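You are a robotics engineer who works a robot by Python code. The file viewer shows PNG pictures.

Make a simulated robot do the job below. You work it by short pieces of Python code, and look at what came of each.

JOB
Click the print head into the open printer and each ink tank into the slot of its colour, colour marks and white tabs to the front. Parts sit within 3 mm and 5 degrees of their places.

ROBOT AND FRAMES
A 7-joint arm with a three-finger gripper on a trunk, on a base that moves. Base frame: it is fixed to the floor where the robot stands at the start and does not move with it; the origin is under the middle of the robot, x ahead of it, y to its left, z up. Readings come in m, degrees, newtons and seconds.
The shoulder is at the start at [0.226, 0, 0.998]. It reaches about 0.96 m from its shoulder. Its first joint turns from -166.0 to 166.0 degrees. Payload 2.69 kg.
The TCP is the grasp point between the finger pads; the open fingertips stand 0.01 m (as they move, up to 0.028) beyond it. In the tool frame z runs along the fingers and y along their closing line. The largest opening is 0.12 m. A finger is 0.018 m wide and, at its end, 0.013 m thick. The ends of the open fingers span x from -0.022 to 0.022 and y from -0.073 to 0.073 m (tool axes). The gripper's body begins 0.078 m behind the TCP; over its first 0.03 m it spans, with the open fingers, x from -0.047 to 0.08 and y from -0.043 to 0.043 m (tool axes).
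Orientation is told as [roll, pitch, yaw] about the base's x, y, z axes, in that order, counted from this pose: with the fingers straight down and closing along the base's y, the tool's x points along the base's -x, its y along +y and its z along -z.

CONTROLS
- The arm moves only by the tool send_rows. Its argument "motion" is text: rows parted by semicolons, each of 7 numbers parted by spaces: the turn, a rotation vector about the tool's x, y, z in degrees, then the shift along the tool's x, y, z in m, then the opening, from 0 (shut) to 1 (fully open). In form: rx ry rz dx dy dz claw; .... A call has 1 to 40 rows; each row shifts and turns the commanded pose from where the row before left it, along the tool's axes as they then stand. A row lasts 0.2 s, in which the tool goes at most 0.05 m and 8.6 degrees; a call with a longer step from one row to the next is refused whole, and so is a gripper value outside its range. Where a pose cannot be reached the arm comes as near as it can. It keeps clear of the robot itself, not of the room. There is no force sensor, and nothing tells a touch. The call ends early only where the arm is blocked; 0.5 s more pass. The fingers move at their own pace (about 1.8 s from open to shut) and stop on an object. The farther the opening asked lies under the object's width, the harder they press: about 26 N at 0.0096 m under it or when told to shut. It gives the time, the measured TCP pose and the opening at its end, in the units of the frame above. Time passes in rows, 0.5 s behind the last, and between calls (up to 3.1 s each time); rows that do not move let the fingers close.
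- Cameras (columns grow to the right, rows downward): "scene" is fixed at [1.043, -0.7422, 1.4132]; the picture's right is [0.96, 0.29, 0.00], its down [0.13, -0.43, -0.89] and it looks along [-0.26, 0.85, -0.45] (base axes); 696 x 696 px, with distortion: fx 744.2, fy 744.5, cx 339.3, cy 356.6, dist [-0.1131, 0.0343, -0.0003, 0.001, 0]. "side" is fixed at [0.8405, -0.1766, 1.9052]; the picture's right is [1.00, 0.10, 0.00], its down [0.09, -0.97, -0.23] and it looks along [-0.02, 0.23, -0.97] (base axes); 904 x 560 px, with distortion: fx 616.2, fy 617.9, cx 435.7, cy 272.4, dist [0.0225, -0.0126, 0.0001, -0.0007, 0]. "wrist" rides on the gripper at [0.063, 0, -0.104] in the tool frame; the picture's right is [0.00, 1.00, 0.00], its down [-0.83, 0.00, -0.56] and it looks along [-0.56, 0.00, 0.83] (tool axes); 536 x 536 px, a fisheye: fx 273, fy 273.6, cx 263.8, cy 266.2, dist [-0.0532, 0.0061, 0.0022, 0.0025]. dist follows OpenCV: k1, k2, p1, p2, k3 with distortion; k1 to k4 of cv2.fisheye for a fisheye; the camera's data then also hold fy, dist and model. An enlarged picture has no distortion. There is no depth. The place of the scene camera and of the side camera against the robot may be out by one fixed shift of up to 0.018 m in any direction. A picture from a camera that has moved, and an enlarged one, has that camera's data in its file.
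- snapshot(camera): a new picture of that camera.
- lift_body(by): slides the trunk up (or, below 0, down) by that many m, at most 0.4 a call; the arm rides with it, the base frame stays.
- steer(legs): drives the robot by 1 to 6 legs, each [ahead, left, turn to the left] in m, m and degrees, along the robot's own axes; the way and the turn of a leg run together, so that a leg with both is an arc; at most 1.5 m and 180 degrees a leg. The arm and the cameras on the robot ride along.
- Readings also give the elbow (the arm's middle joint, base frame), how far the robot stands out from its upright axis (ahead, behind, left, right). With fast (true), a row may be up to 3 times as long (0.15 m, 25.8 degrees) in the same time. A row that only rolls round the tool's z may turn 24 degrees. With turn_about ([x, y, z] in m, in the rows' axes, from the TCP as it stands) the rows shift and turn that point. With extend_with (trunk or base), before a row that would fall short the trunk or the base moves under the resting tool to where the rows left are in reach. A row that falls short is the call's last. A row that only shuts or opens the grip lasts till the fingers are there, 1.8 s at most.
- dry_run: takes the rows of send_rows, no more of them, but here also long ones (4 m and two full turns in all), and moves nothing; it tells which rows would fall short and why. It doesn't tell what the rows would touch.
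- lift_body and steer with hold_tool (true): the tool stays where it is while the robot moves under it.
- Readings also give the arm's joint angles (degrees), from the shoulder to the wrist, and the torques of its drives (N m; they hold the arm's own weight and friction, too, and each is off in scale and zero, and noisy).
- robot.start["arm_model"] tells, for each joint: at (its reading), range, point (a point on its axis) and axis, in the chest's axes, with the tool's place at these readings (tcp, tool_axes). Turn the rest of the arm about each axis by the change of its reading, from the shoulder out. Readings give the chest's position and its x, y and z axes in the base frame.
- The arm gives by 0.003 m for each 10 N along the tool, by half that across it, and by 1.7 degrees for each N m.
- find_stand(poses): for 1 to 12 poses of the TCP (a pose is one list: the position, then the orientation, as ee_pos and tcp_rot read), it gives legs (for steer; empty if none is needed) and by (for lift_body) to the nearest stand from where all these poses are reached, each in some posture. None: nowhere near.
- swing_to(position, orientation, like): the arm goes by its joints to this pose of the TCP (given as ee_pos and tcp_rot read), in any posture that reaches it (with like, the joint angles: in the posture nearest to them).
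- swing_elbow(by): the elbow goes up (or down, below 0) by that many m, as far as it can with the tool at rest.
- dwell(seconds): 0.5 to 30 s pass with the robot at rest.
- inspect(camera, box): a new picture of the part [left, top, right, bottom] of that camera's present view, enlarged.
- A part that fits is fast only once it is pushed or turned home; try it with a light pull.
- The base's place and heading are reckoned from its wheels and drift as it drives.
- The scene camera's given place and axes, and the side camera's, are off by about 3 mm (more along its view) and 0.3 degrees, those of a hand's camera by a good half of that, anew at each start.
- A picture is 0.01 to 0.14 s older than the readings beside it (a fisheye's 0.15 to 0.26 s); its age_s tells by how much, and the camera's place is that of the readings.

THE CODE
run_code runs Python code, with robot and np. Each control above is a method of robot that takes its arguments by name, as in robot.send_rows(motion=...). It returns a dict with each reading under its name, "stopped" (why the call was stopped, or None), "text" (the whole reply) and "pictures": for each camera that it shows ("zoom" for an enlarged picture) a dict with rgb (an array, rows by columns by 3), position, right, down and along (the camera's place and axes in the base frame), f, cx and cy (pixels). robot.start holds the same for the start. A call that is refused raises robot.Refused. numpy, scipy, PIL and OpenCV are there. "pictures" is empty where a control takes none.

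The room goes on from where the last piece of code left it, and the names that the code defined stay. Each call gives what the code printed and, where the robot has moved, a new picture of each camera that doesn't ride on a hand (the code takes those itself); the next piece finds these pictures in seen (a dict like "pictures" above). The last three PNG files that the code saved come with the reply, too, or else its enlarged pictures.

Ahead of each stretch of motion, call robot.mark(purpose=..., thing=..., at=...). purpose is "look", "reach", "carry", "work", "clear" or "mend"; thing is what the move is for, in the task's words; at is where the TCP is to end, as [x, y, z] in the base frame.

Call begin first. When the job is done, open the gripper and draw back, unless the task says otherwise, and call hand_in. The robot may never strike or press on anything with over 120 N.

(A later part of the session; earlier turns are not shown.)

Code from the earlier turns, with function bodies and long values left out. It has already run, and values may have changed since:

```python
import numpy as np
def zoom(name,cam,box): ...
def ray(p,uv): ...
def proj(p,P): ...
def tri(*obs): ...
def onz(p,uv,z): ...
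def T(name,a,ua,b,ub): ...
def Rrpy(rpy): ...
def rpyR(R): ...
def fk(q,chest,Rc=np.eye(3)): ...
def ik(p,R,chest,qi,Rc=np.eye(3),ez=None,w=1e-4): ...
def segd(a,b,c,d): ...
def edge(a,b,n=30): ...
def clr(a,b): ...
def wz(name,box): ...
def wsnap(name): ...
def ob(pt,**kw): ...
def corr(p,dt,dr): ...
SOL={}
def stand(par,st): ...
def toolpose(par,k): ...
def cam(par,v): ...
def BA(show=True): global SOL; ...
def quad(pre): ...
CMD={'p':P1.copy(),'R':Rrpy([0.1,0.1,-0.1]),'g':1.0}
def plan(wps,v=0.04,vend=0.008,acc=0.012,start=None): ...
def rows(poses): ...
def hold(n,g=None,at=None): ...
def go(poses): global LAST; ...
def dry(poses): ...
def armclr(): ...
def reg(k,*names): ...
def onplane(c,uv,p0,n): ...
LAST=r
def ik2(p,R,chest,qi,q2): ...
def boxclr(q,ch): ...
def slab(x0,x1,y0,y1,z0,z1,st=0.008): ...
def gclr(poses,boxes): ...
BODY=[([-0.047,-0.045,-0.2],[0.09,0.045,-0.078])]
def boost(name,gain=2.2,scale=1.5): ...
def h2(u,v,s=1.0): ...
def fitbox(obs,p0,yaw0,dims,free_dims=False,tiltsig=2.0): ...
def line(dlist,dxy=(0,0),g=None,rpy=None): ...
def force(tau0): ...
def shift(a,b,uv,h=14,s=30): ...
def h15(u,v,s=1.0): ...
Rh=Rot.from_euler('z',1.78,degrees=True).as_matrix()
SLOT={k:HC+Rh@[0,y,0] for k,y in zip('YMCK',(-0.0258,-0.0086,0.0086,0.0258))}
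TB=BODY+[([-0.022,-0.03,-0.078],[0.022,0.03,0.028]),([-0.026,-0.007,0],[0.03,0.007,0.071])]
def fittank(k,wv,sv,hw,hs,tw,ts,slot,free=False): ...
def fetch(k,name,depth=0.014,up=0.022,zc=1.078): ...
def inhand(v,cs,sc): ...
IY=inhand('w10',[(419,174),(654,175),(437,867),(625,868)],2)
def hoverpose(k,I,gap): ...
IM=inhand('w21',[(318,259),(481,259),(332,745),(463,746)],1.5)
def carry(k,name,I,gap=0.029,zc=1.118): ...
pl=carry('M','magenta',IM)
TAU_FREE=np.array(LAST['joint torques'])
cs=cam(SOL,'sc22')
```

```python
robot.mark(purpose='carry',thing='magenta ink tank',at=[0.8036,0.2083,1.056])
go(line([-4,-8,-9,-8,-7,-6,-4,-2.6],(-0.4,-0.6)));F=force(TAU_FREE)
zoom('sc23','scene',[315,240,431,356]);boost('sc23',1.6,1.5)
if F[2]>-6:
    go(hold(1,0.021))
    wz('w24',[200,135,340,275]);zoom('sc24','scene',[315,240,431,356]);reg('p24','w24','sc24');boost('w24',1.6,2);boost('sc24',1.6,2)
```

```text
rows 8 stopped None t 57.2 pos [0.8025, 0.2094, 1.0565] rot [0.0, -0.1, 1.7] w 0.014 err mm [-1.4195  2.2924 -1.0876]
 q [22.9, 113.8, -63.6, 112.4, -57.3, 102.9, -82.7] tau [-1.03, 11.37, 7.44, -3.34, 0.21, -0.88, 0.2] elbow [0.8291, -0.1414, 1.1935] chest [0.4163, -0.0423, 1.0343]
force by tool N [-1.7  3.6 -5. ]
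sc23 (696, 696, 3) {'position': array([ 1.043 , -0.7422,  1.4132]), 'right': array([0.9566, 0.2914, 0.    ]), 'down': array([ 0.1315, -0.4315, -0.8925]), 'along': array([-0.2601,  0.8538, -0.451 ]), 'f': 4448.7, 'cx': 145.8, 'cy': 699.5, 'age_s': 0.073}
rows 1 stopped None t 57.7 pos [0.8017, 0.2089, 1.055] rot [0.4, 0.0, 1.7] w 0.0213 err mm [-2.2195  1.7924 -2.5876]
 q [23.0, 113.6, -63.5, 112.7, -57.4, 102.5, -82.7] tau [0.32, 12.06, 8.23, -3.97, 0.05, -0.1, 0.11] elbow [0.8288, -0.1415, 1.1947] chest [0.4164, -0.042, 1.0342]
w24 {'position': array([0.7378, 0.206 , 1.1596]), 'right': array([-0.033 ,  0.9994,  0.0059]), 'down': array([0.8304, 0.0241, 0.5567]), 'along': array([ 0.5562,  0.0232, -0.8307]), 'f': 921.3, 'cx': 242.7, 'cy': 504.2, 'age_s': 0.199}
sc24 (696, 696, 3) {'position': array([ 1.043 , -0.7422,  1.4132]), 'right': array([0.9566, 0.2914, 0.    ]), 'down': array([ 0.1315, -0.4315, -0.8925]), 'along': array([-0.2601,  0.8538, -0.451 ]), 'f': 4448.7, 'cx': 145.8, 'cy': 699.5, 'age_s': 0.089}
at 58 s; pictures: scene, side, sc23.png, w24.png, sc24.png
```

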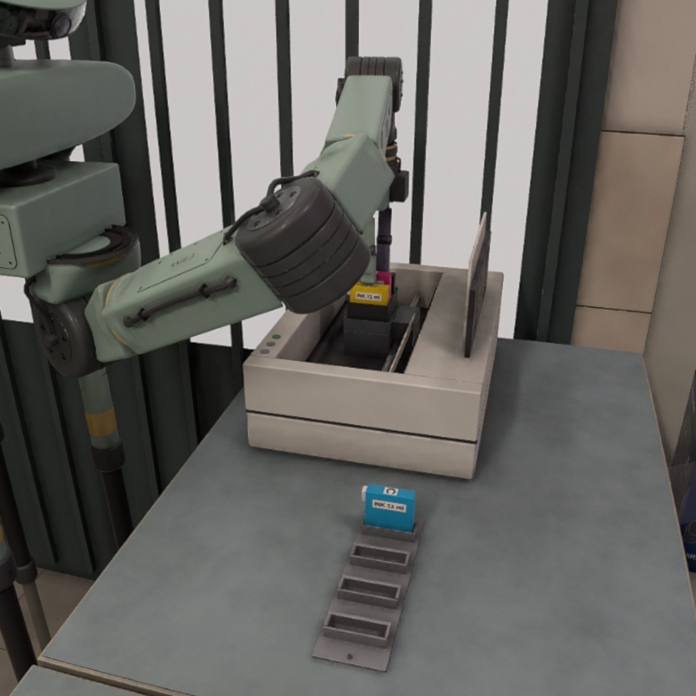

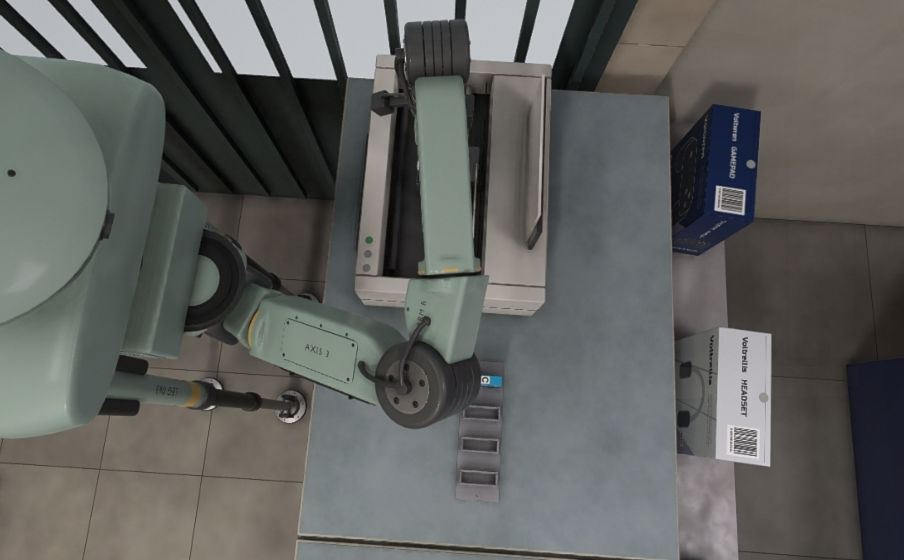

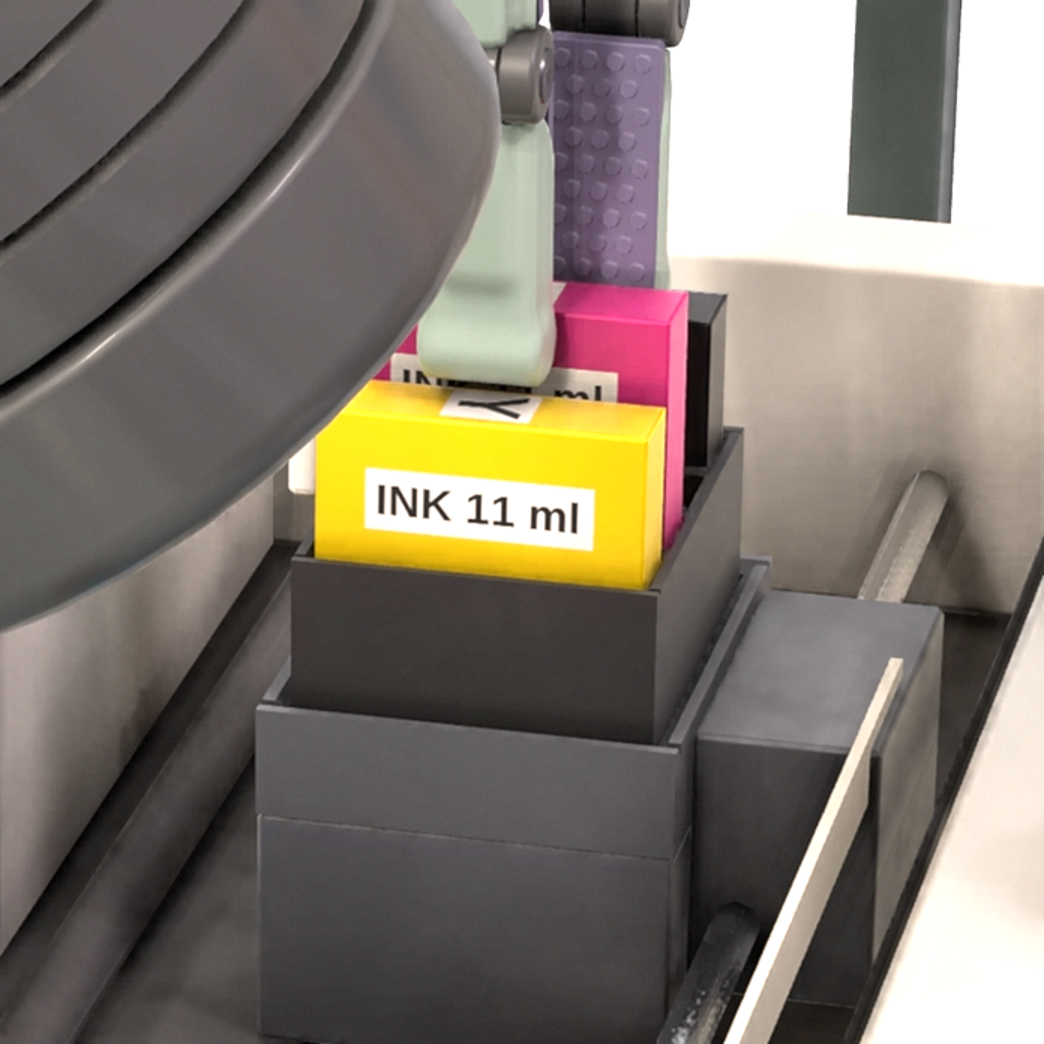

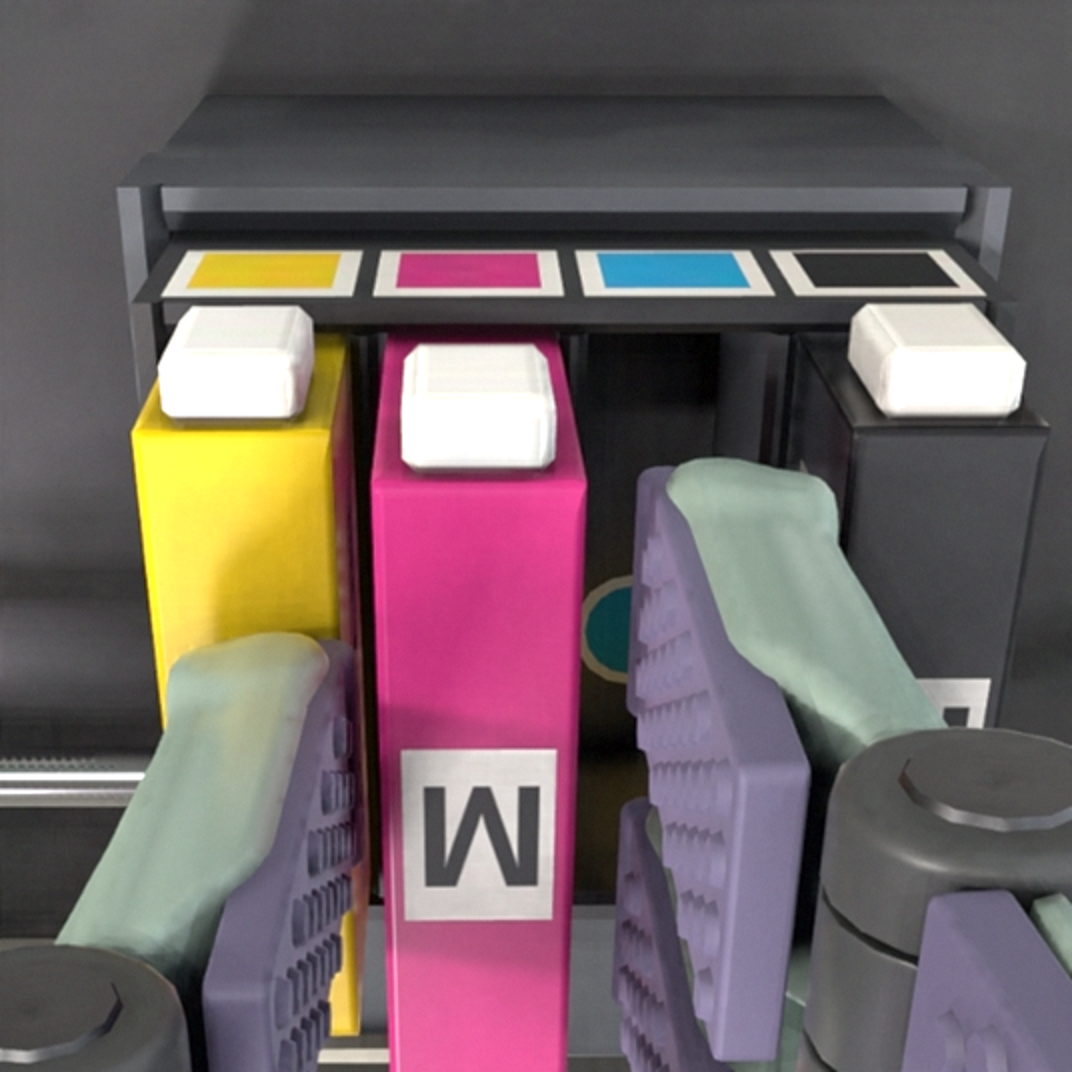

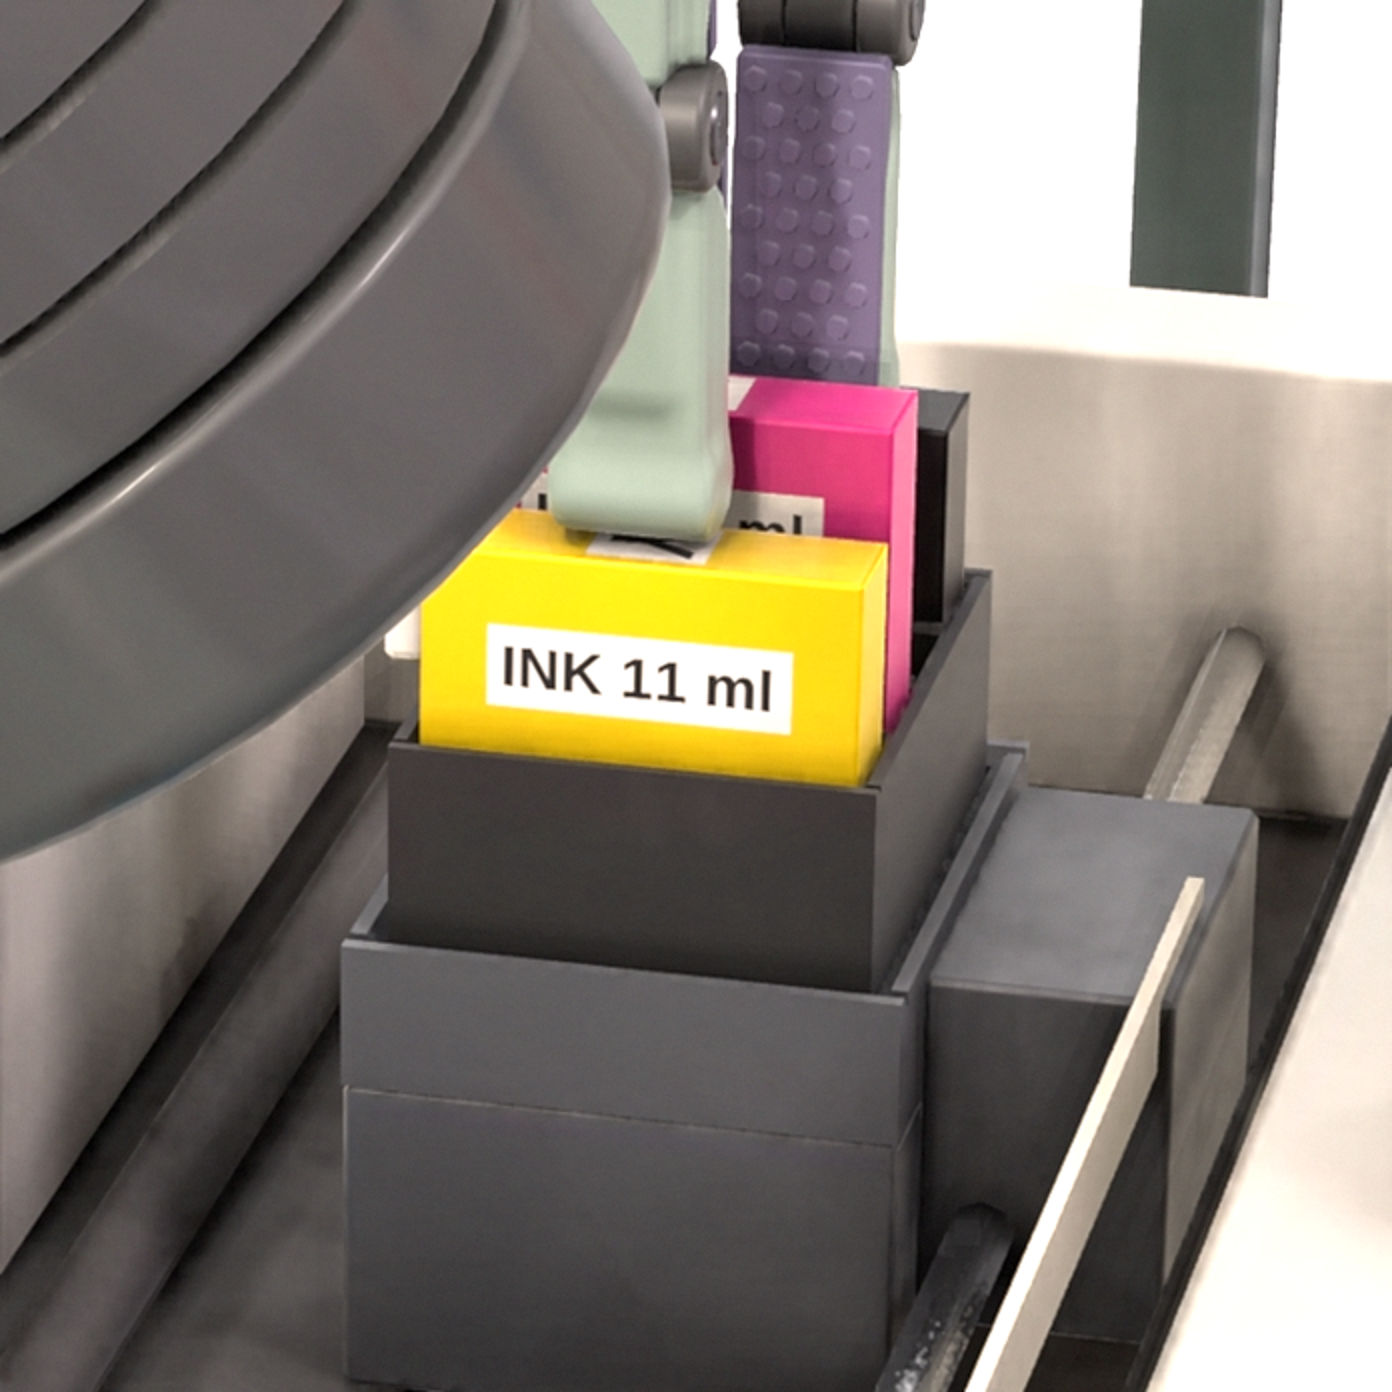

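```python
def topz(v,k,uv,dy):
    X=(onplane(cam(SOL,v),h2(*uv)[:2],SLOT[k]+Rh@[0,dy,0],Rh[:,1])-SLOT[k])*1000;print(k,X);return X[2]
topz('sc24','M',(893,433),-0.007);topz('sc24','M',(917,392),0.007);topz('sc24','Y',(863,587),-0.007);topz('sc24','Y',(887,544),0.007)
robot.mark(purpose='work',thing='magenta ink tank',at=[0.8036,0.2123,1.053])
p=CMD['p'].copy();R=Rrpy([0.2,0,2.0]);PM=p.copy()
def P_(d,g):return (p+np.array(d)*1e-3,R.copy(),g/0.12)
pl=[P_([0,0,7],0.021),P_([0.5,0,14],0.021),P_([1,2,16],0.0),P_([1.5,3,15],0.0),P_([1.5,3,11],0.0),P_([1.5,3,7],0.0),P_([1.5,3,3],0.0),P_([1.5,3,-1],0.0),P_([1.5,3,-4],0.0),P_([1.5,3,-7],0.0),P_([1.5,3,-9],0.0)]
go(pl);force(TAU_FREE)
wz('w25',[200,135,340,275]);zoom('sc25','scene',[315,240,431,356]);reg('p25','w25','sc25');boost('w25',1.6,2);boost('sc25',1.6,2)
```

```text
M [26.     -6.1954 36.5056]
M [25.6011  7.799  36.4383]
Y [26.3129 -6.1857 24.1878]
Y [25.8477  7.8066 24.0914]
rows 11 stopped None t 60.2 pos [0.8039, 0.2123, 1.051] rot [0.1, -0.3, 2.0] w 0.0 err mm [-1.5195  2.1924  2.4124]
 q [22.4, 113.3, -64.2, 112.5, -58.1, 102.5, -83.0] tau [-1.75, 11.19, 5.18, -2.3, 0.35, -0.73, 0.21] elbow [0.8304, -0.1341, 1.1917] chest [0.4161, -0.0424, 1.0344]
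force by tool N [ -2.5   4.2 -10.9]
w25 {'position': array([0.7402, 0.2089, 1.1561]), 'right': array([-0.0402,  0.9992,  0.0023]), 'down': array([0.829 , 0.0321, 0.5584]), 'along': array([ 0.5578,  0.0244, -0.8296]), 'f': 921.3, 'cx': 242.7, 'cy': 504.2, 'age_s': 0.195}
sc25 (696, 696, 3) {'position': array([ 1.043 , -0.7422,  1.4132]), 'right': array([0.9566, 0.2914, 0.    ]), 'down': array([ 0.1315, -0.4315, -0.8925]), 'along': array([-0.2601,  0.8538, -0.451 ]), 'f': 4448.7, 'cx': 145.8, 'cy': 699.5, 'age_s': 0.085}
at 60 s; pictures: scene, side, w25.png, sc25.png
```

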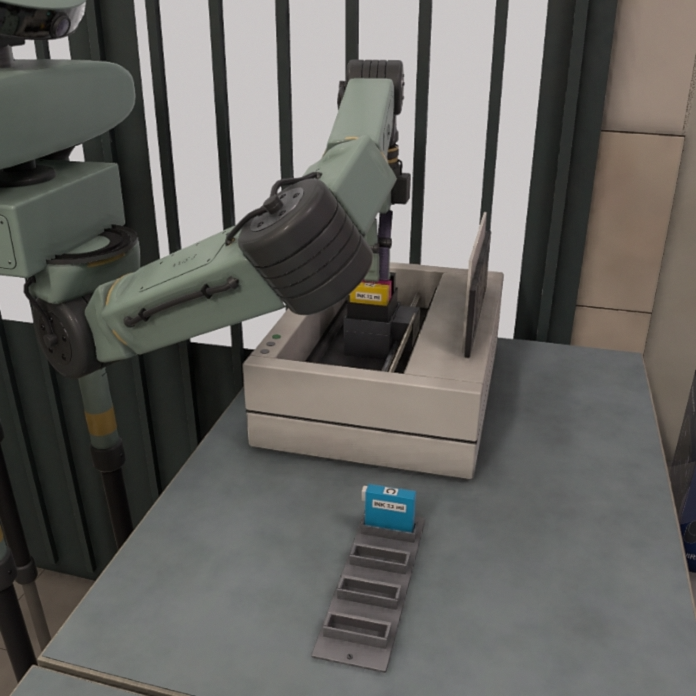

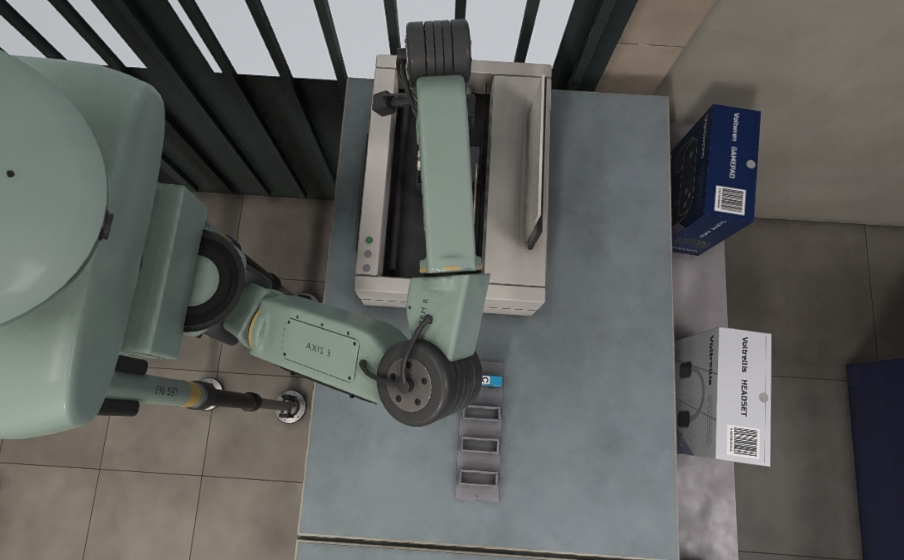

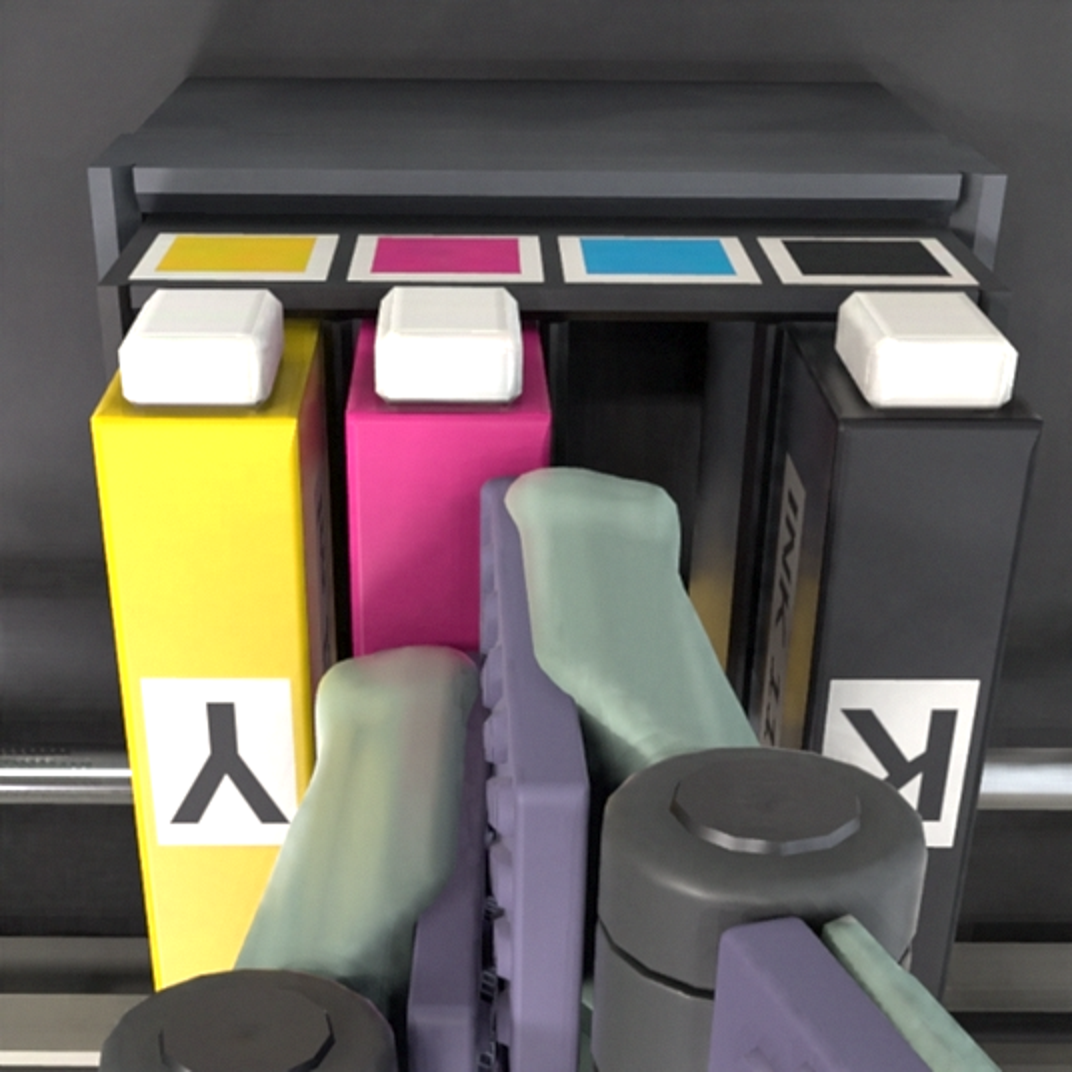

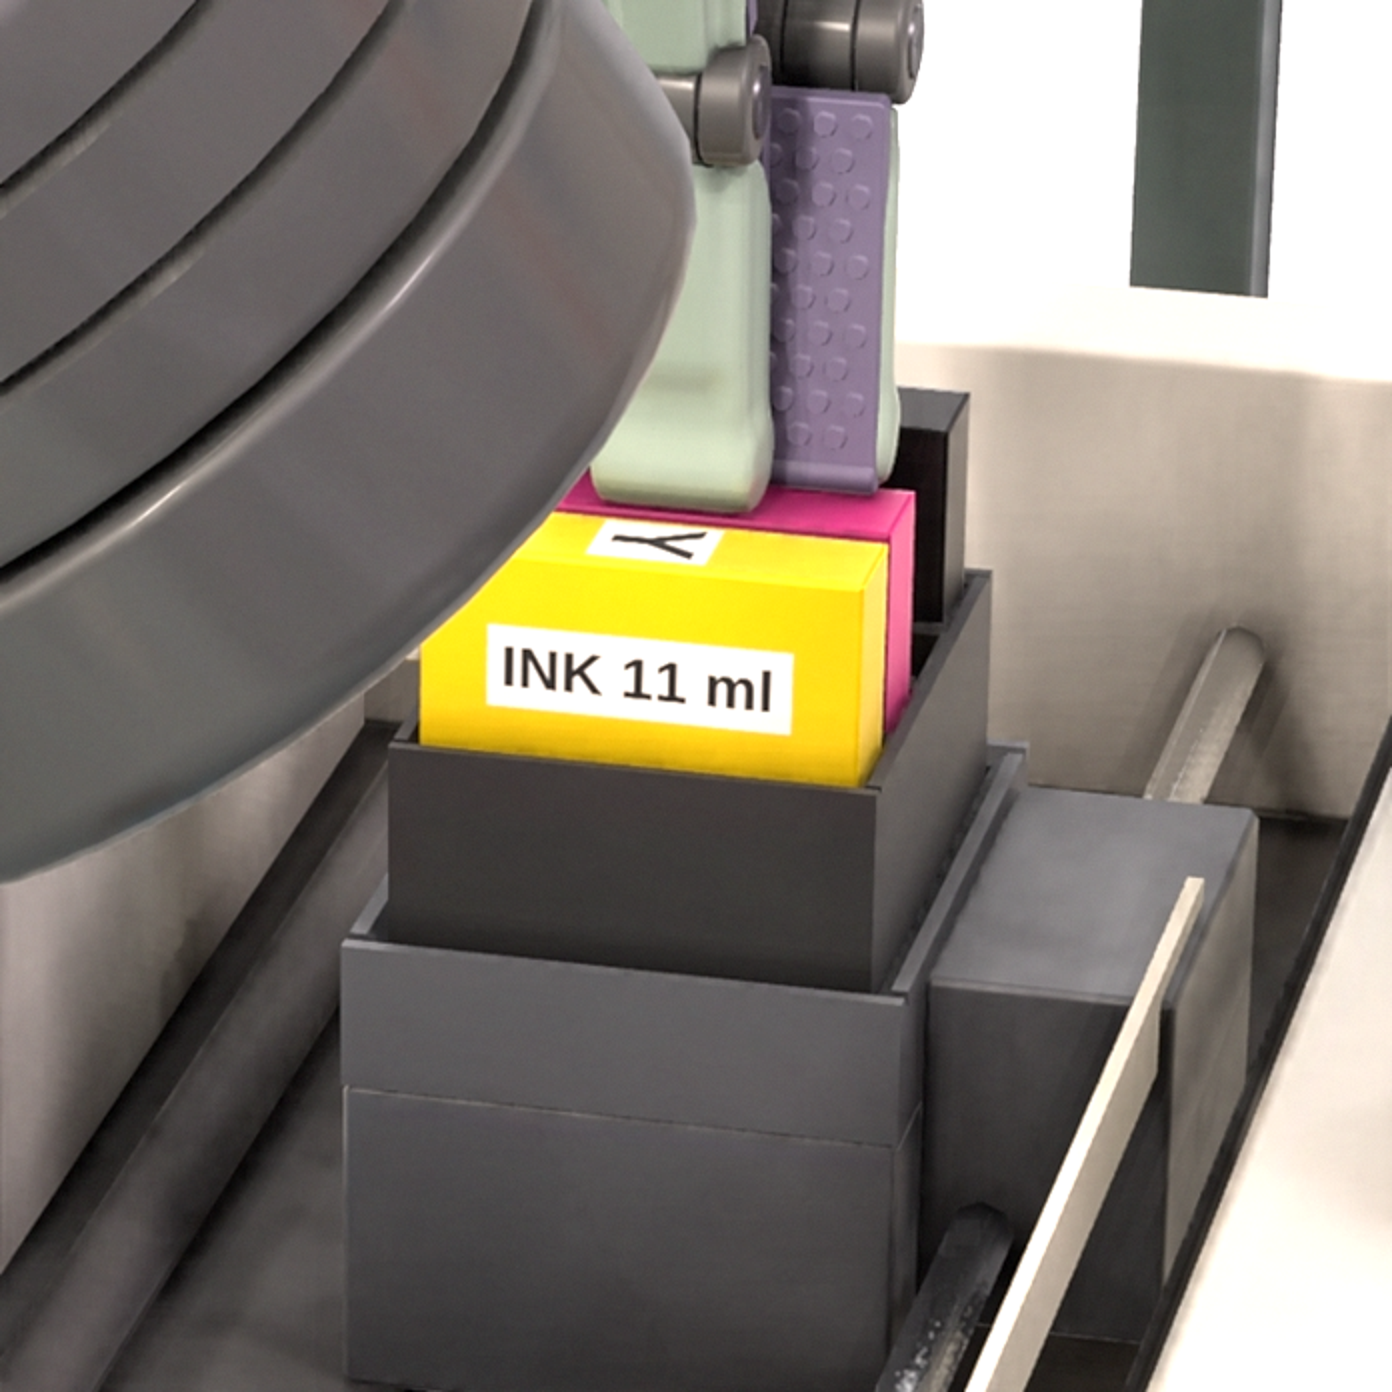

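```python
topz('sc25','M',(914,491),0.007);topz('sc25','Y',(887,544),0.007);topz('sc25','K',(970,392),0.007)
go(line([-2,-1.5]));force(TAU_FREE)
zoom('sc26','scene',[315,240,431,356]);wz('w26',[200,135,340,275])
print('M px',shift('sc25','sc26',(455,248),8),'Y',shift('sc25','sc26',(390,345),12),'head',shift('sc25','sc26',(438,398)))
```

```text
M [25.6006  7.799  24.1452]
Y [25.8477  7.8066 24.0914]
K [25.6343  7.8    23.9705]
rows 2 stopped None t 60.9 pos [0.8037, 0.212, 1.0507] rot [0.1, -0.4, 2.0] w 0.0 err mm [-1.7195  1.8924  5.6124]
 q [22.4, 113.2, -64.3, 112.7, -58.3, 102.4, -82.9] tau [-1.98, 9.81, 2.39, -0.51, 0.76, -0.74, 0.17] elbow [0.8304, -0.1341, 1.1917] chest [0.4171, -0.0418, 1.0343]
force by tool N [ -3.6   3.9 -19.7]
sc26 (696, 696, 3) {'position': array([ 1.043 , -0.7422,  1.4132]), 'right': array([0.9566, 0.2914, 0.    ]), 'down': array([ 0.1315, -0.4315, -0.8925]), 'along': array([-0.2601,  0.8538, -0.451 ]), 'f': 4448.7, 'cx': 145.8, 'cy': 699.5, 'age_s': 0.1}
w26 {'position': array([0.739 , 0.2086, 1.1555]), 'right': array([-0.0397,  0.9992,  0.0025]), 'down': array([0.8269, 0.0315, 0.5615]), 'along': array([ 0.5609,  0.0244, -0.8275]), 'f': 921.3, 'cx': 242.7, 'cy': 504.2, 'age_s': 0.211}
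M px (array([-0.7513,  0.6819]), 0.99) Y (array([-0.133 ,  0.0851]), 0.99) head (array([-0.1023,  0.1338]), 0.99)
at 61 s; pictures: scene, side, sc26.png, w26.png
```

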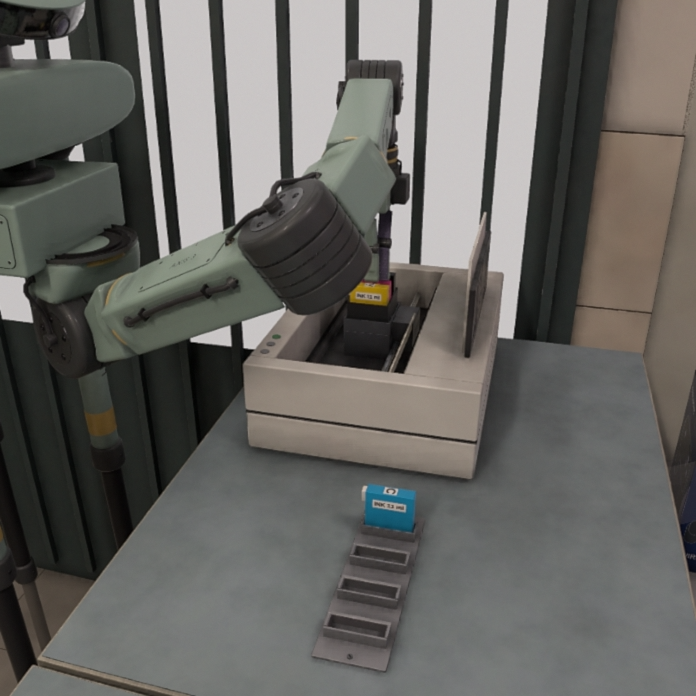

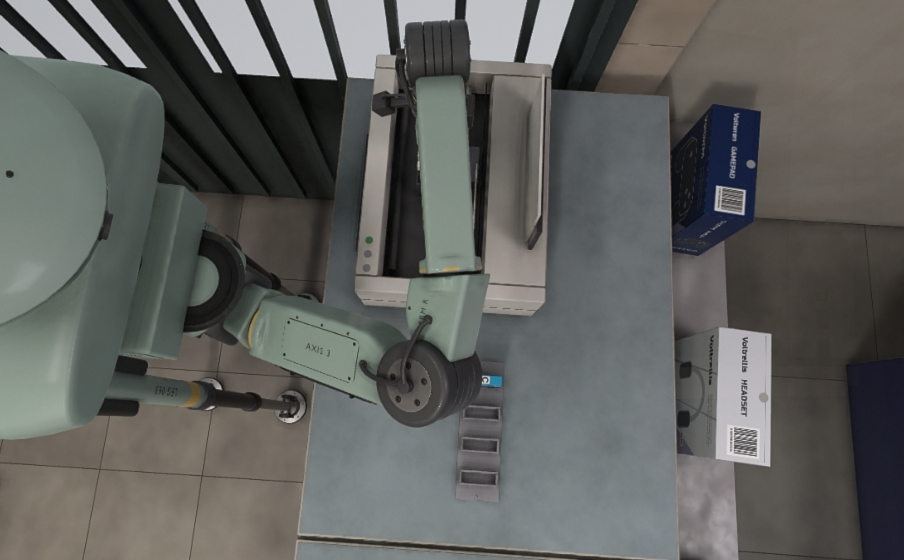

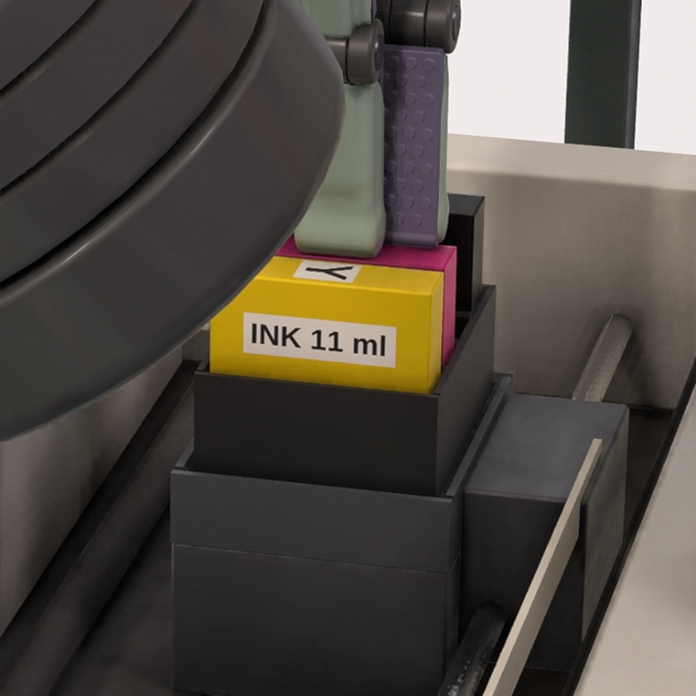

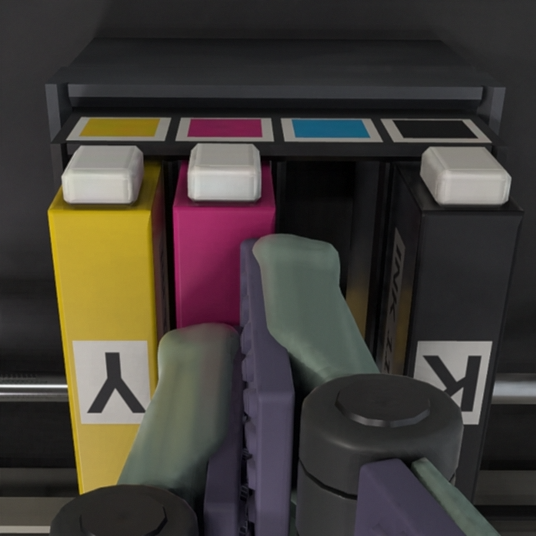

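```python
pl=fetch('C','cyan',depth=0.0085,up=0.022)
print(gclr(pl,[([-0.022,-0.032,-0.078],[0.022,0.032,0.028])]+BODY))
go(pl)
wz('w27',[195,150,335,290]);zoom('side27','side',[395,110,490,205]);boost('w27',1.4,1.5);boost('side27',1.6,1.2)
```

```text
[68. 76. 80. 81. 77. 71. 60. 56. 50. 41. 41. 58. 74. 78. 75. 71. 71.]
rows 17 stopped None t 65.3 pos [0.9089, -0.1142, 0.9359] rot [0.1, 0.1, 1.8] w 0.0139 err mm [-1.7871  1.8641 -3.9   ]
 q [71.9, 100.6, -73.9, 119.7, -72.6, 98.5, -131.3] tau [-0.2, 13.9, 8.89, -2.15, 0.0, 0.03, 0.15] elbow [0.6576, -0.3656, 1.1079] chest [0.4165, -0.0417, 1.0346]
w27 {'position': array([ 0.8458, -0.1155,  1.0433]), 'right': array([-0.0376,  0.9992, -0.0005]), 'down': array([0.8323, 0.0316, 0.5534]), 'along': array([ 0.553 ,  0.0205, -0.833 ]), 'f': 943.0, 'cx': 262.9, 'cy': 447.6, 'age_s': 0.187}
side27 (564, 904, 3) {'position': array([ 0.8405, -0.1766,  1.9052]), 'right': array([0.9953, 0.0972, 0.    ]), 'down': array([ 0.0946, -0.969 , -0.228 ]), 'along': array([-0.0222,  0.2269, -0.9737]), 'f': 3674.7, 'cx': 411.4, 'cy': 964.6, 'age_s': 0.097}
at 65 s; pictures: scene, side, w27.png, side27.png
```

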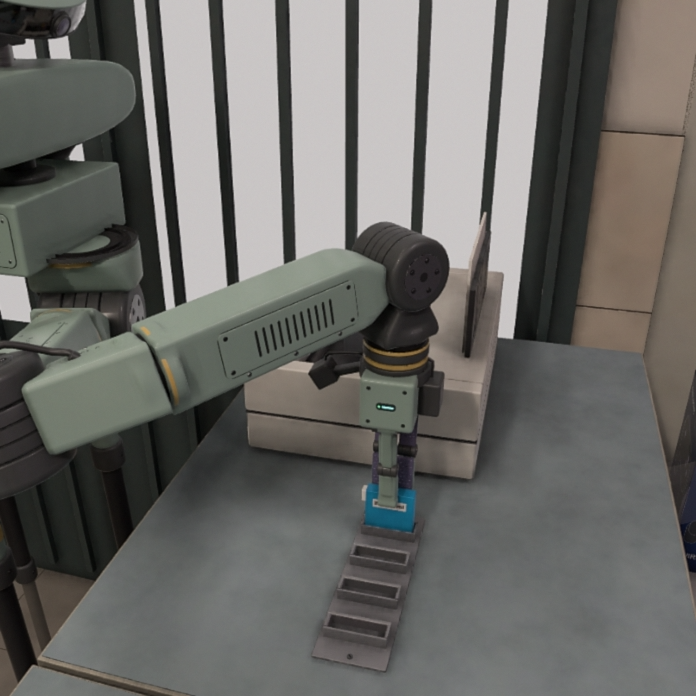

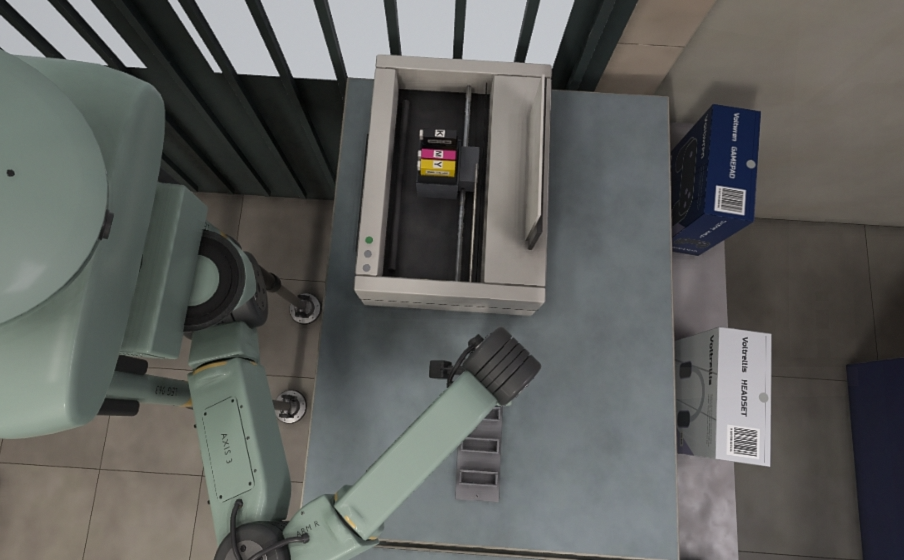

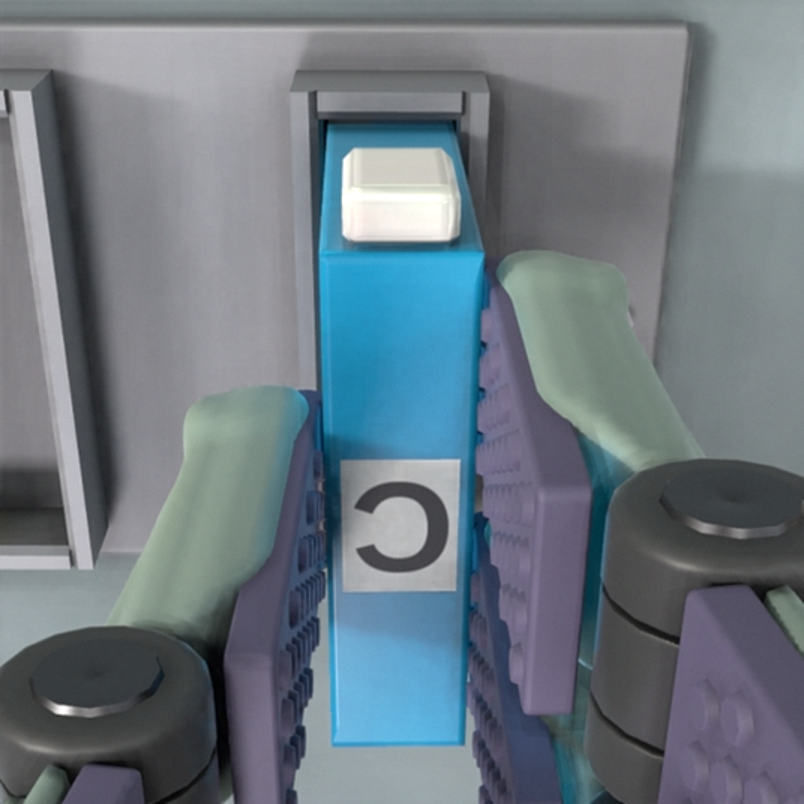

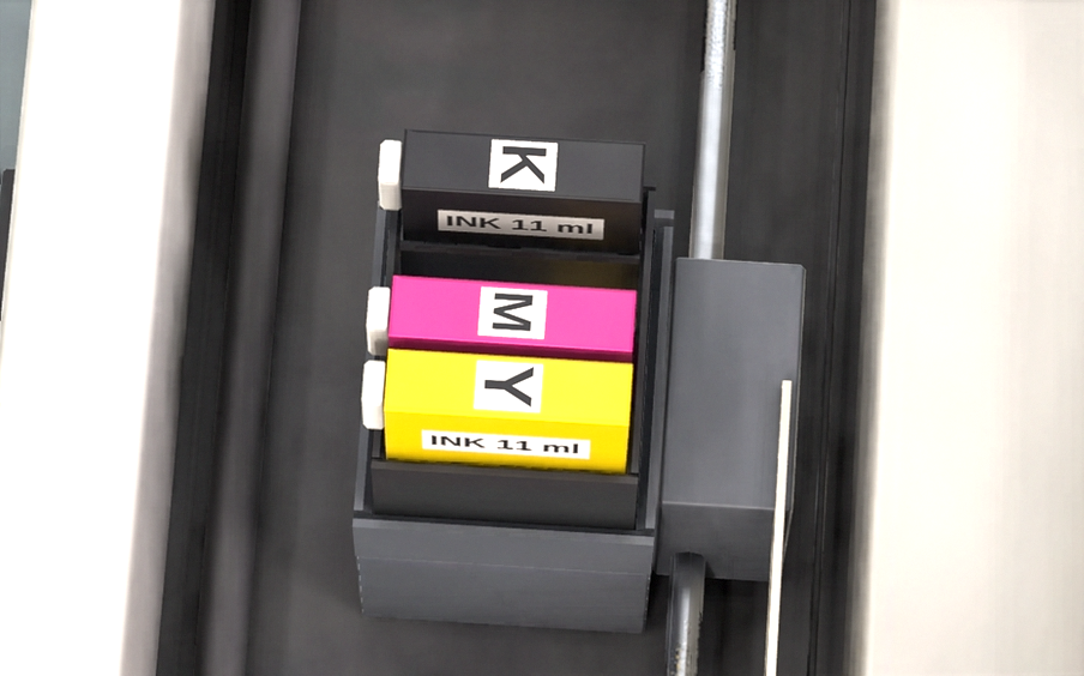

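```python
IC=inhand('w27',[(319,253),(484,253),(332,745),(464,745)],1.5)
YN=np.array([0.8066,0.1900,1.083])
pl=carry('C','cyan',IC)
for p,R,g in pl[-6:]:print(p)
cl=gclr(pl,TB);print(cl);assert cl.min()>20
go(pl);TAU_FREE=np.array(LAST['joint torques'])
wz('w28',[185,135,325,275]);zoom('sc28','scene',[315,220,431,336]);reg('p28','w28','sc28');boost('w28',1.6,2);boost('sc28',1.6,2)
```

```text
w27 top centre in tool mm [-0.5708  0.6366 18.078 ] pitch,yaw [-0.0373  0.0979] res 0.5
hover [0.8043 0.2244 1.1051]
[0.8182 0.1276 1.1244]
[0.812  0.161  1.1233]
[0.8079 0.1881 1.1216]
[0.8054 0.2087 1.1192]
[0.8046 0.22   1.1116]
[0.8043 0.2244 1.1051]
[78. 80. 74. 65. 55. 41. 51. 62. 73. 77. 80. 81. 78. 72. 67.]
rows 15 stopped None t 68.9 pos [0.8014, 0.2272, 1.104] rot [0.3, 0.0, 1.8] w 0.0139 err mm [-2.9258  2.8113 -1.1442]
 q [18.3, 117.1, -61.3, 104.3, -55.0, 107.3, -83.2] tau [0.44, 13.41, 8.32, -4.09, 0.1, 0.0, 0.16] elbow [0.821, -0.1093, 1.2101] chest [0.417, -0.0416, 1.0315]
w28 {'position': array([0.7374, 0.2255, 1.2085]), 'right': array([-0.0354,  0.9994,  0.0042]), 'down': array([0.83  , 0.027 , 0.5571]), 'along': array([ 0.5566,  0.0232, -0.8304]), 'f': 921.3, 'cx': 303.5, 'cy': 504.9, 'age_s': 0.214}
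sc28 (696, 696, 3) {'position': array([ 1.043 , -0.7422,  1.4132]), 'right': array([0.9566, 0.2914, 0.    ]), 'down': array([ 0.1315, -0.4315, -0.8925]), 'along': array([-0.2601,  0.8538, -0.451 ]), 'f': 4442.1, 'cx': 145.9, 'cy': 818.9, 'age_s': 0.104}
at 69 s; pictures: scene, side, w28.png, sc28.png
```

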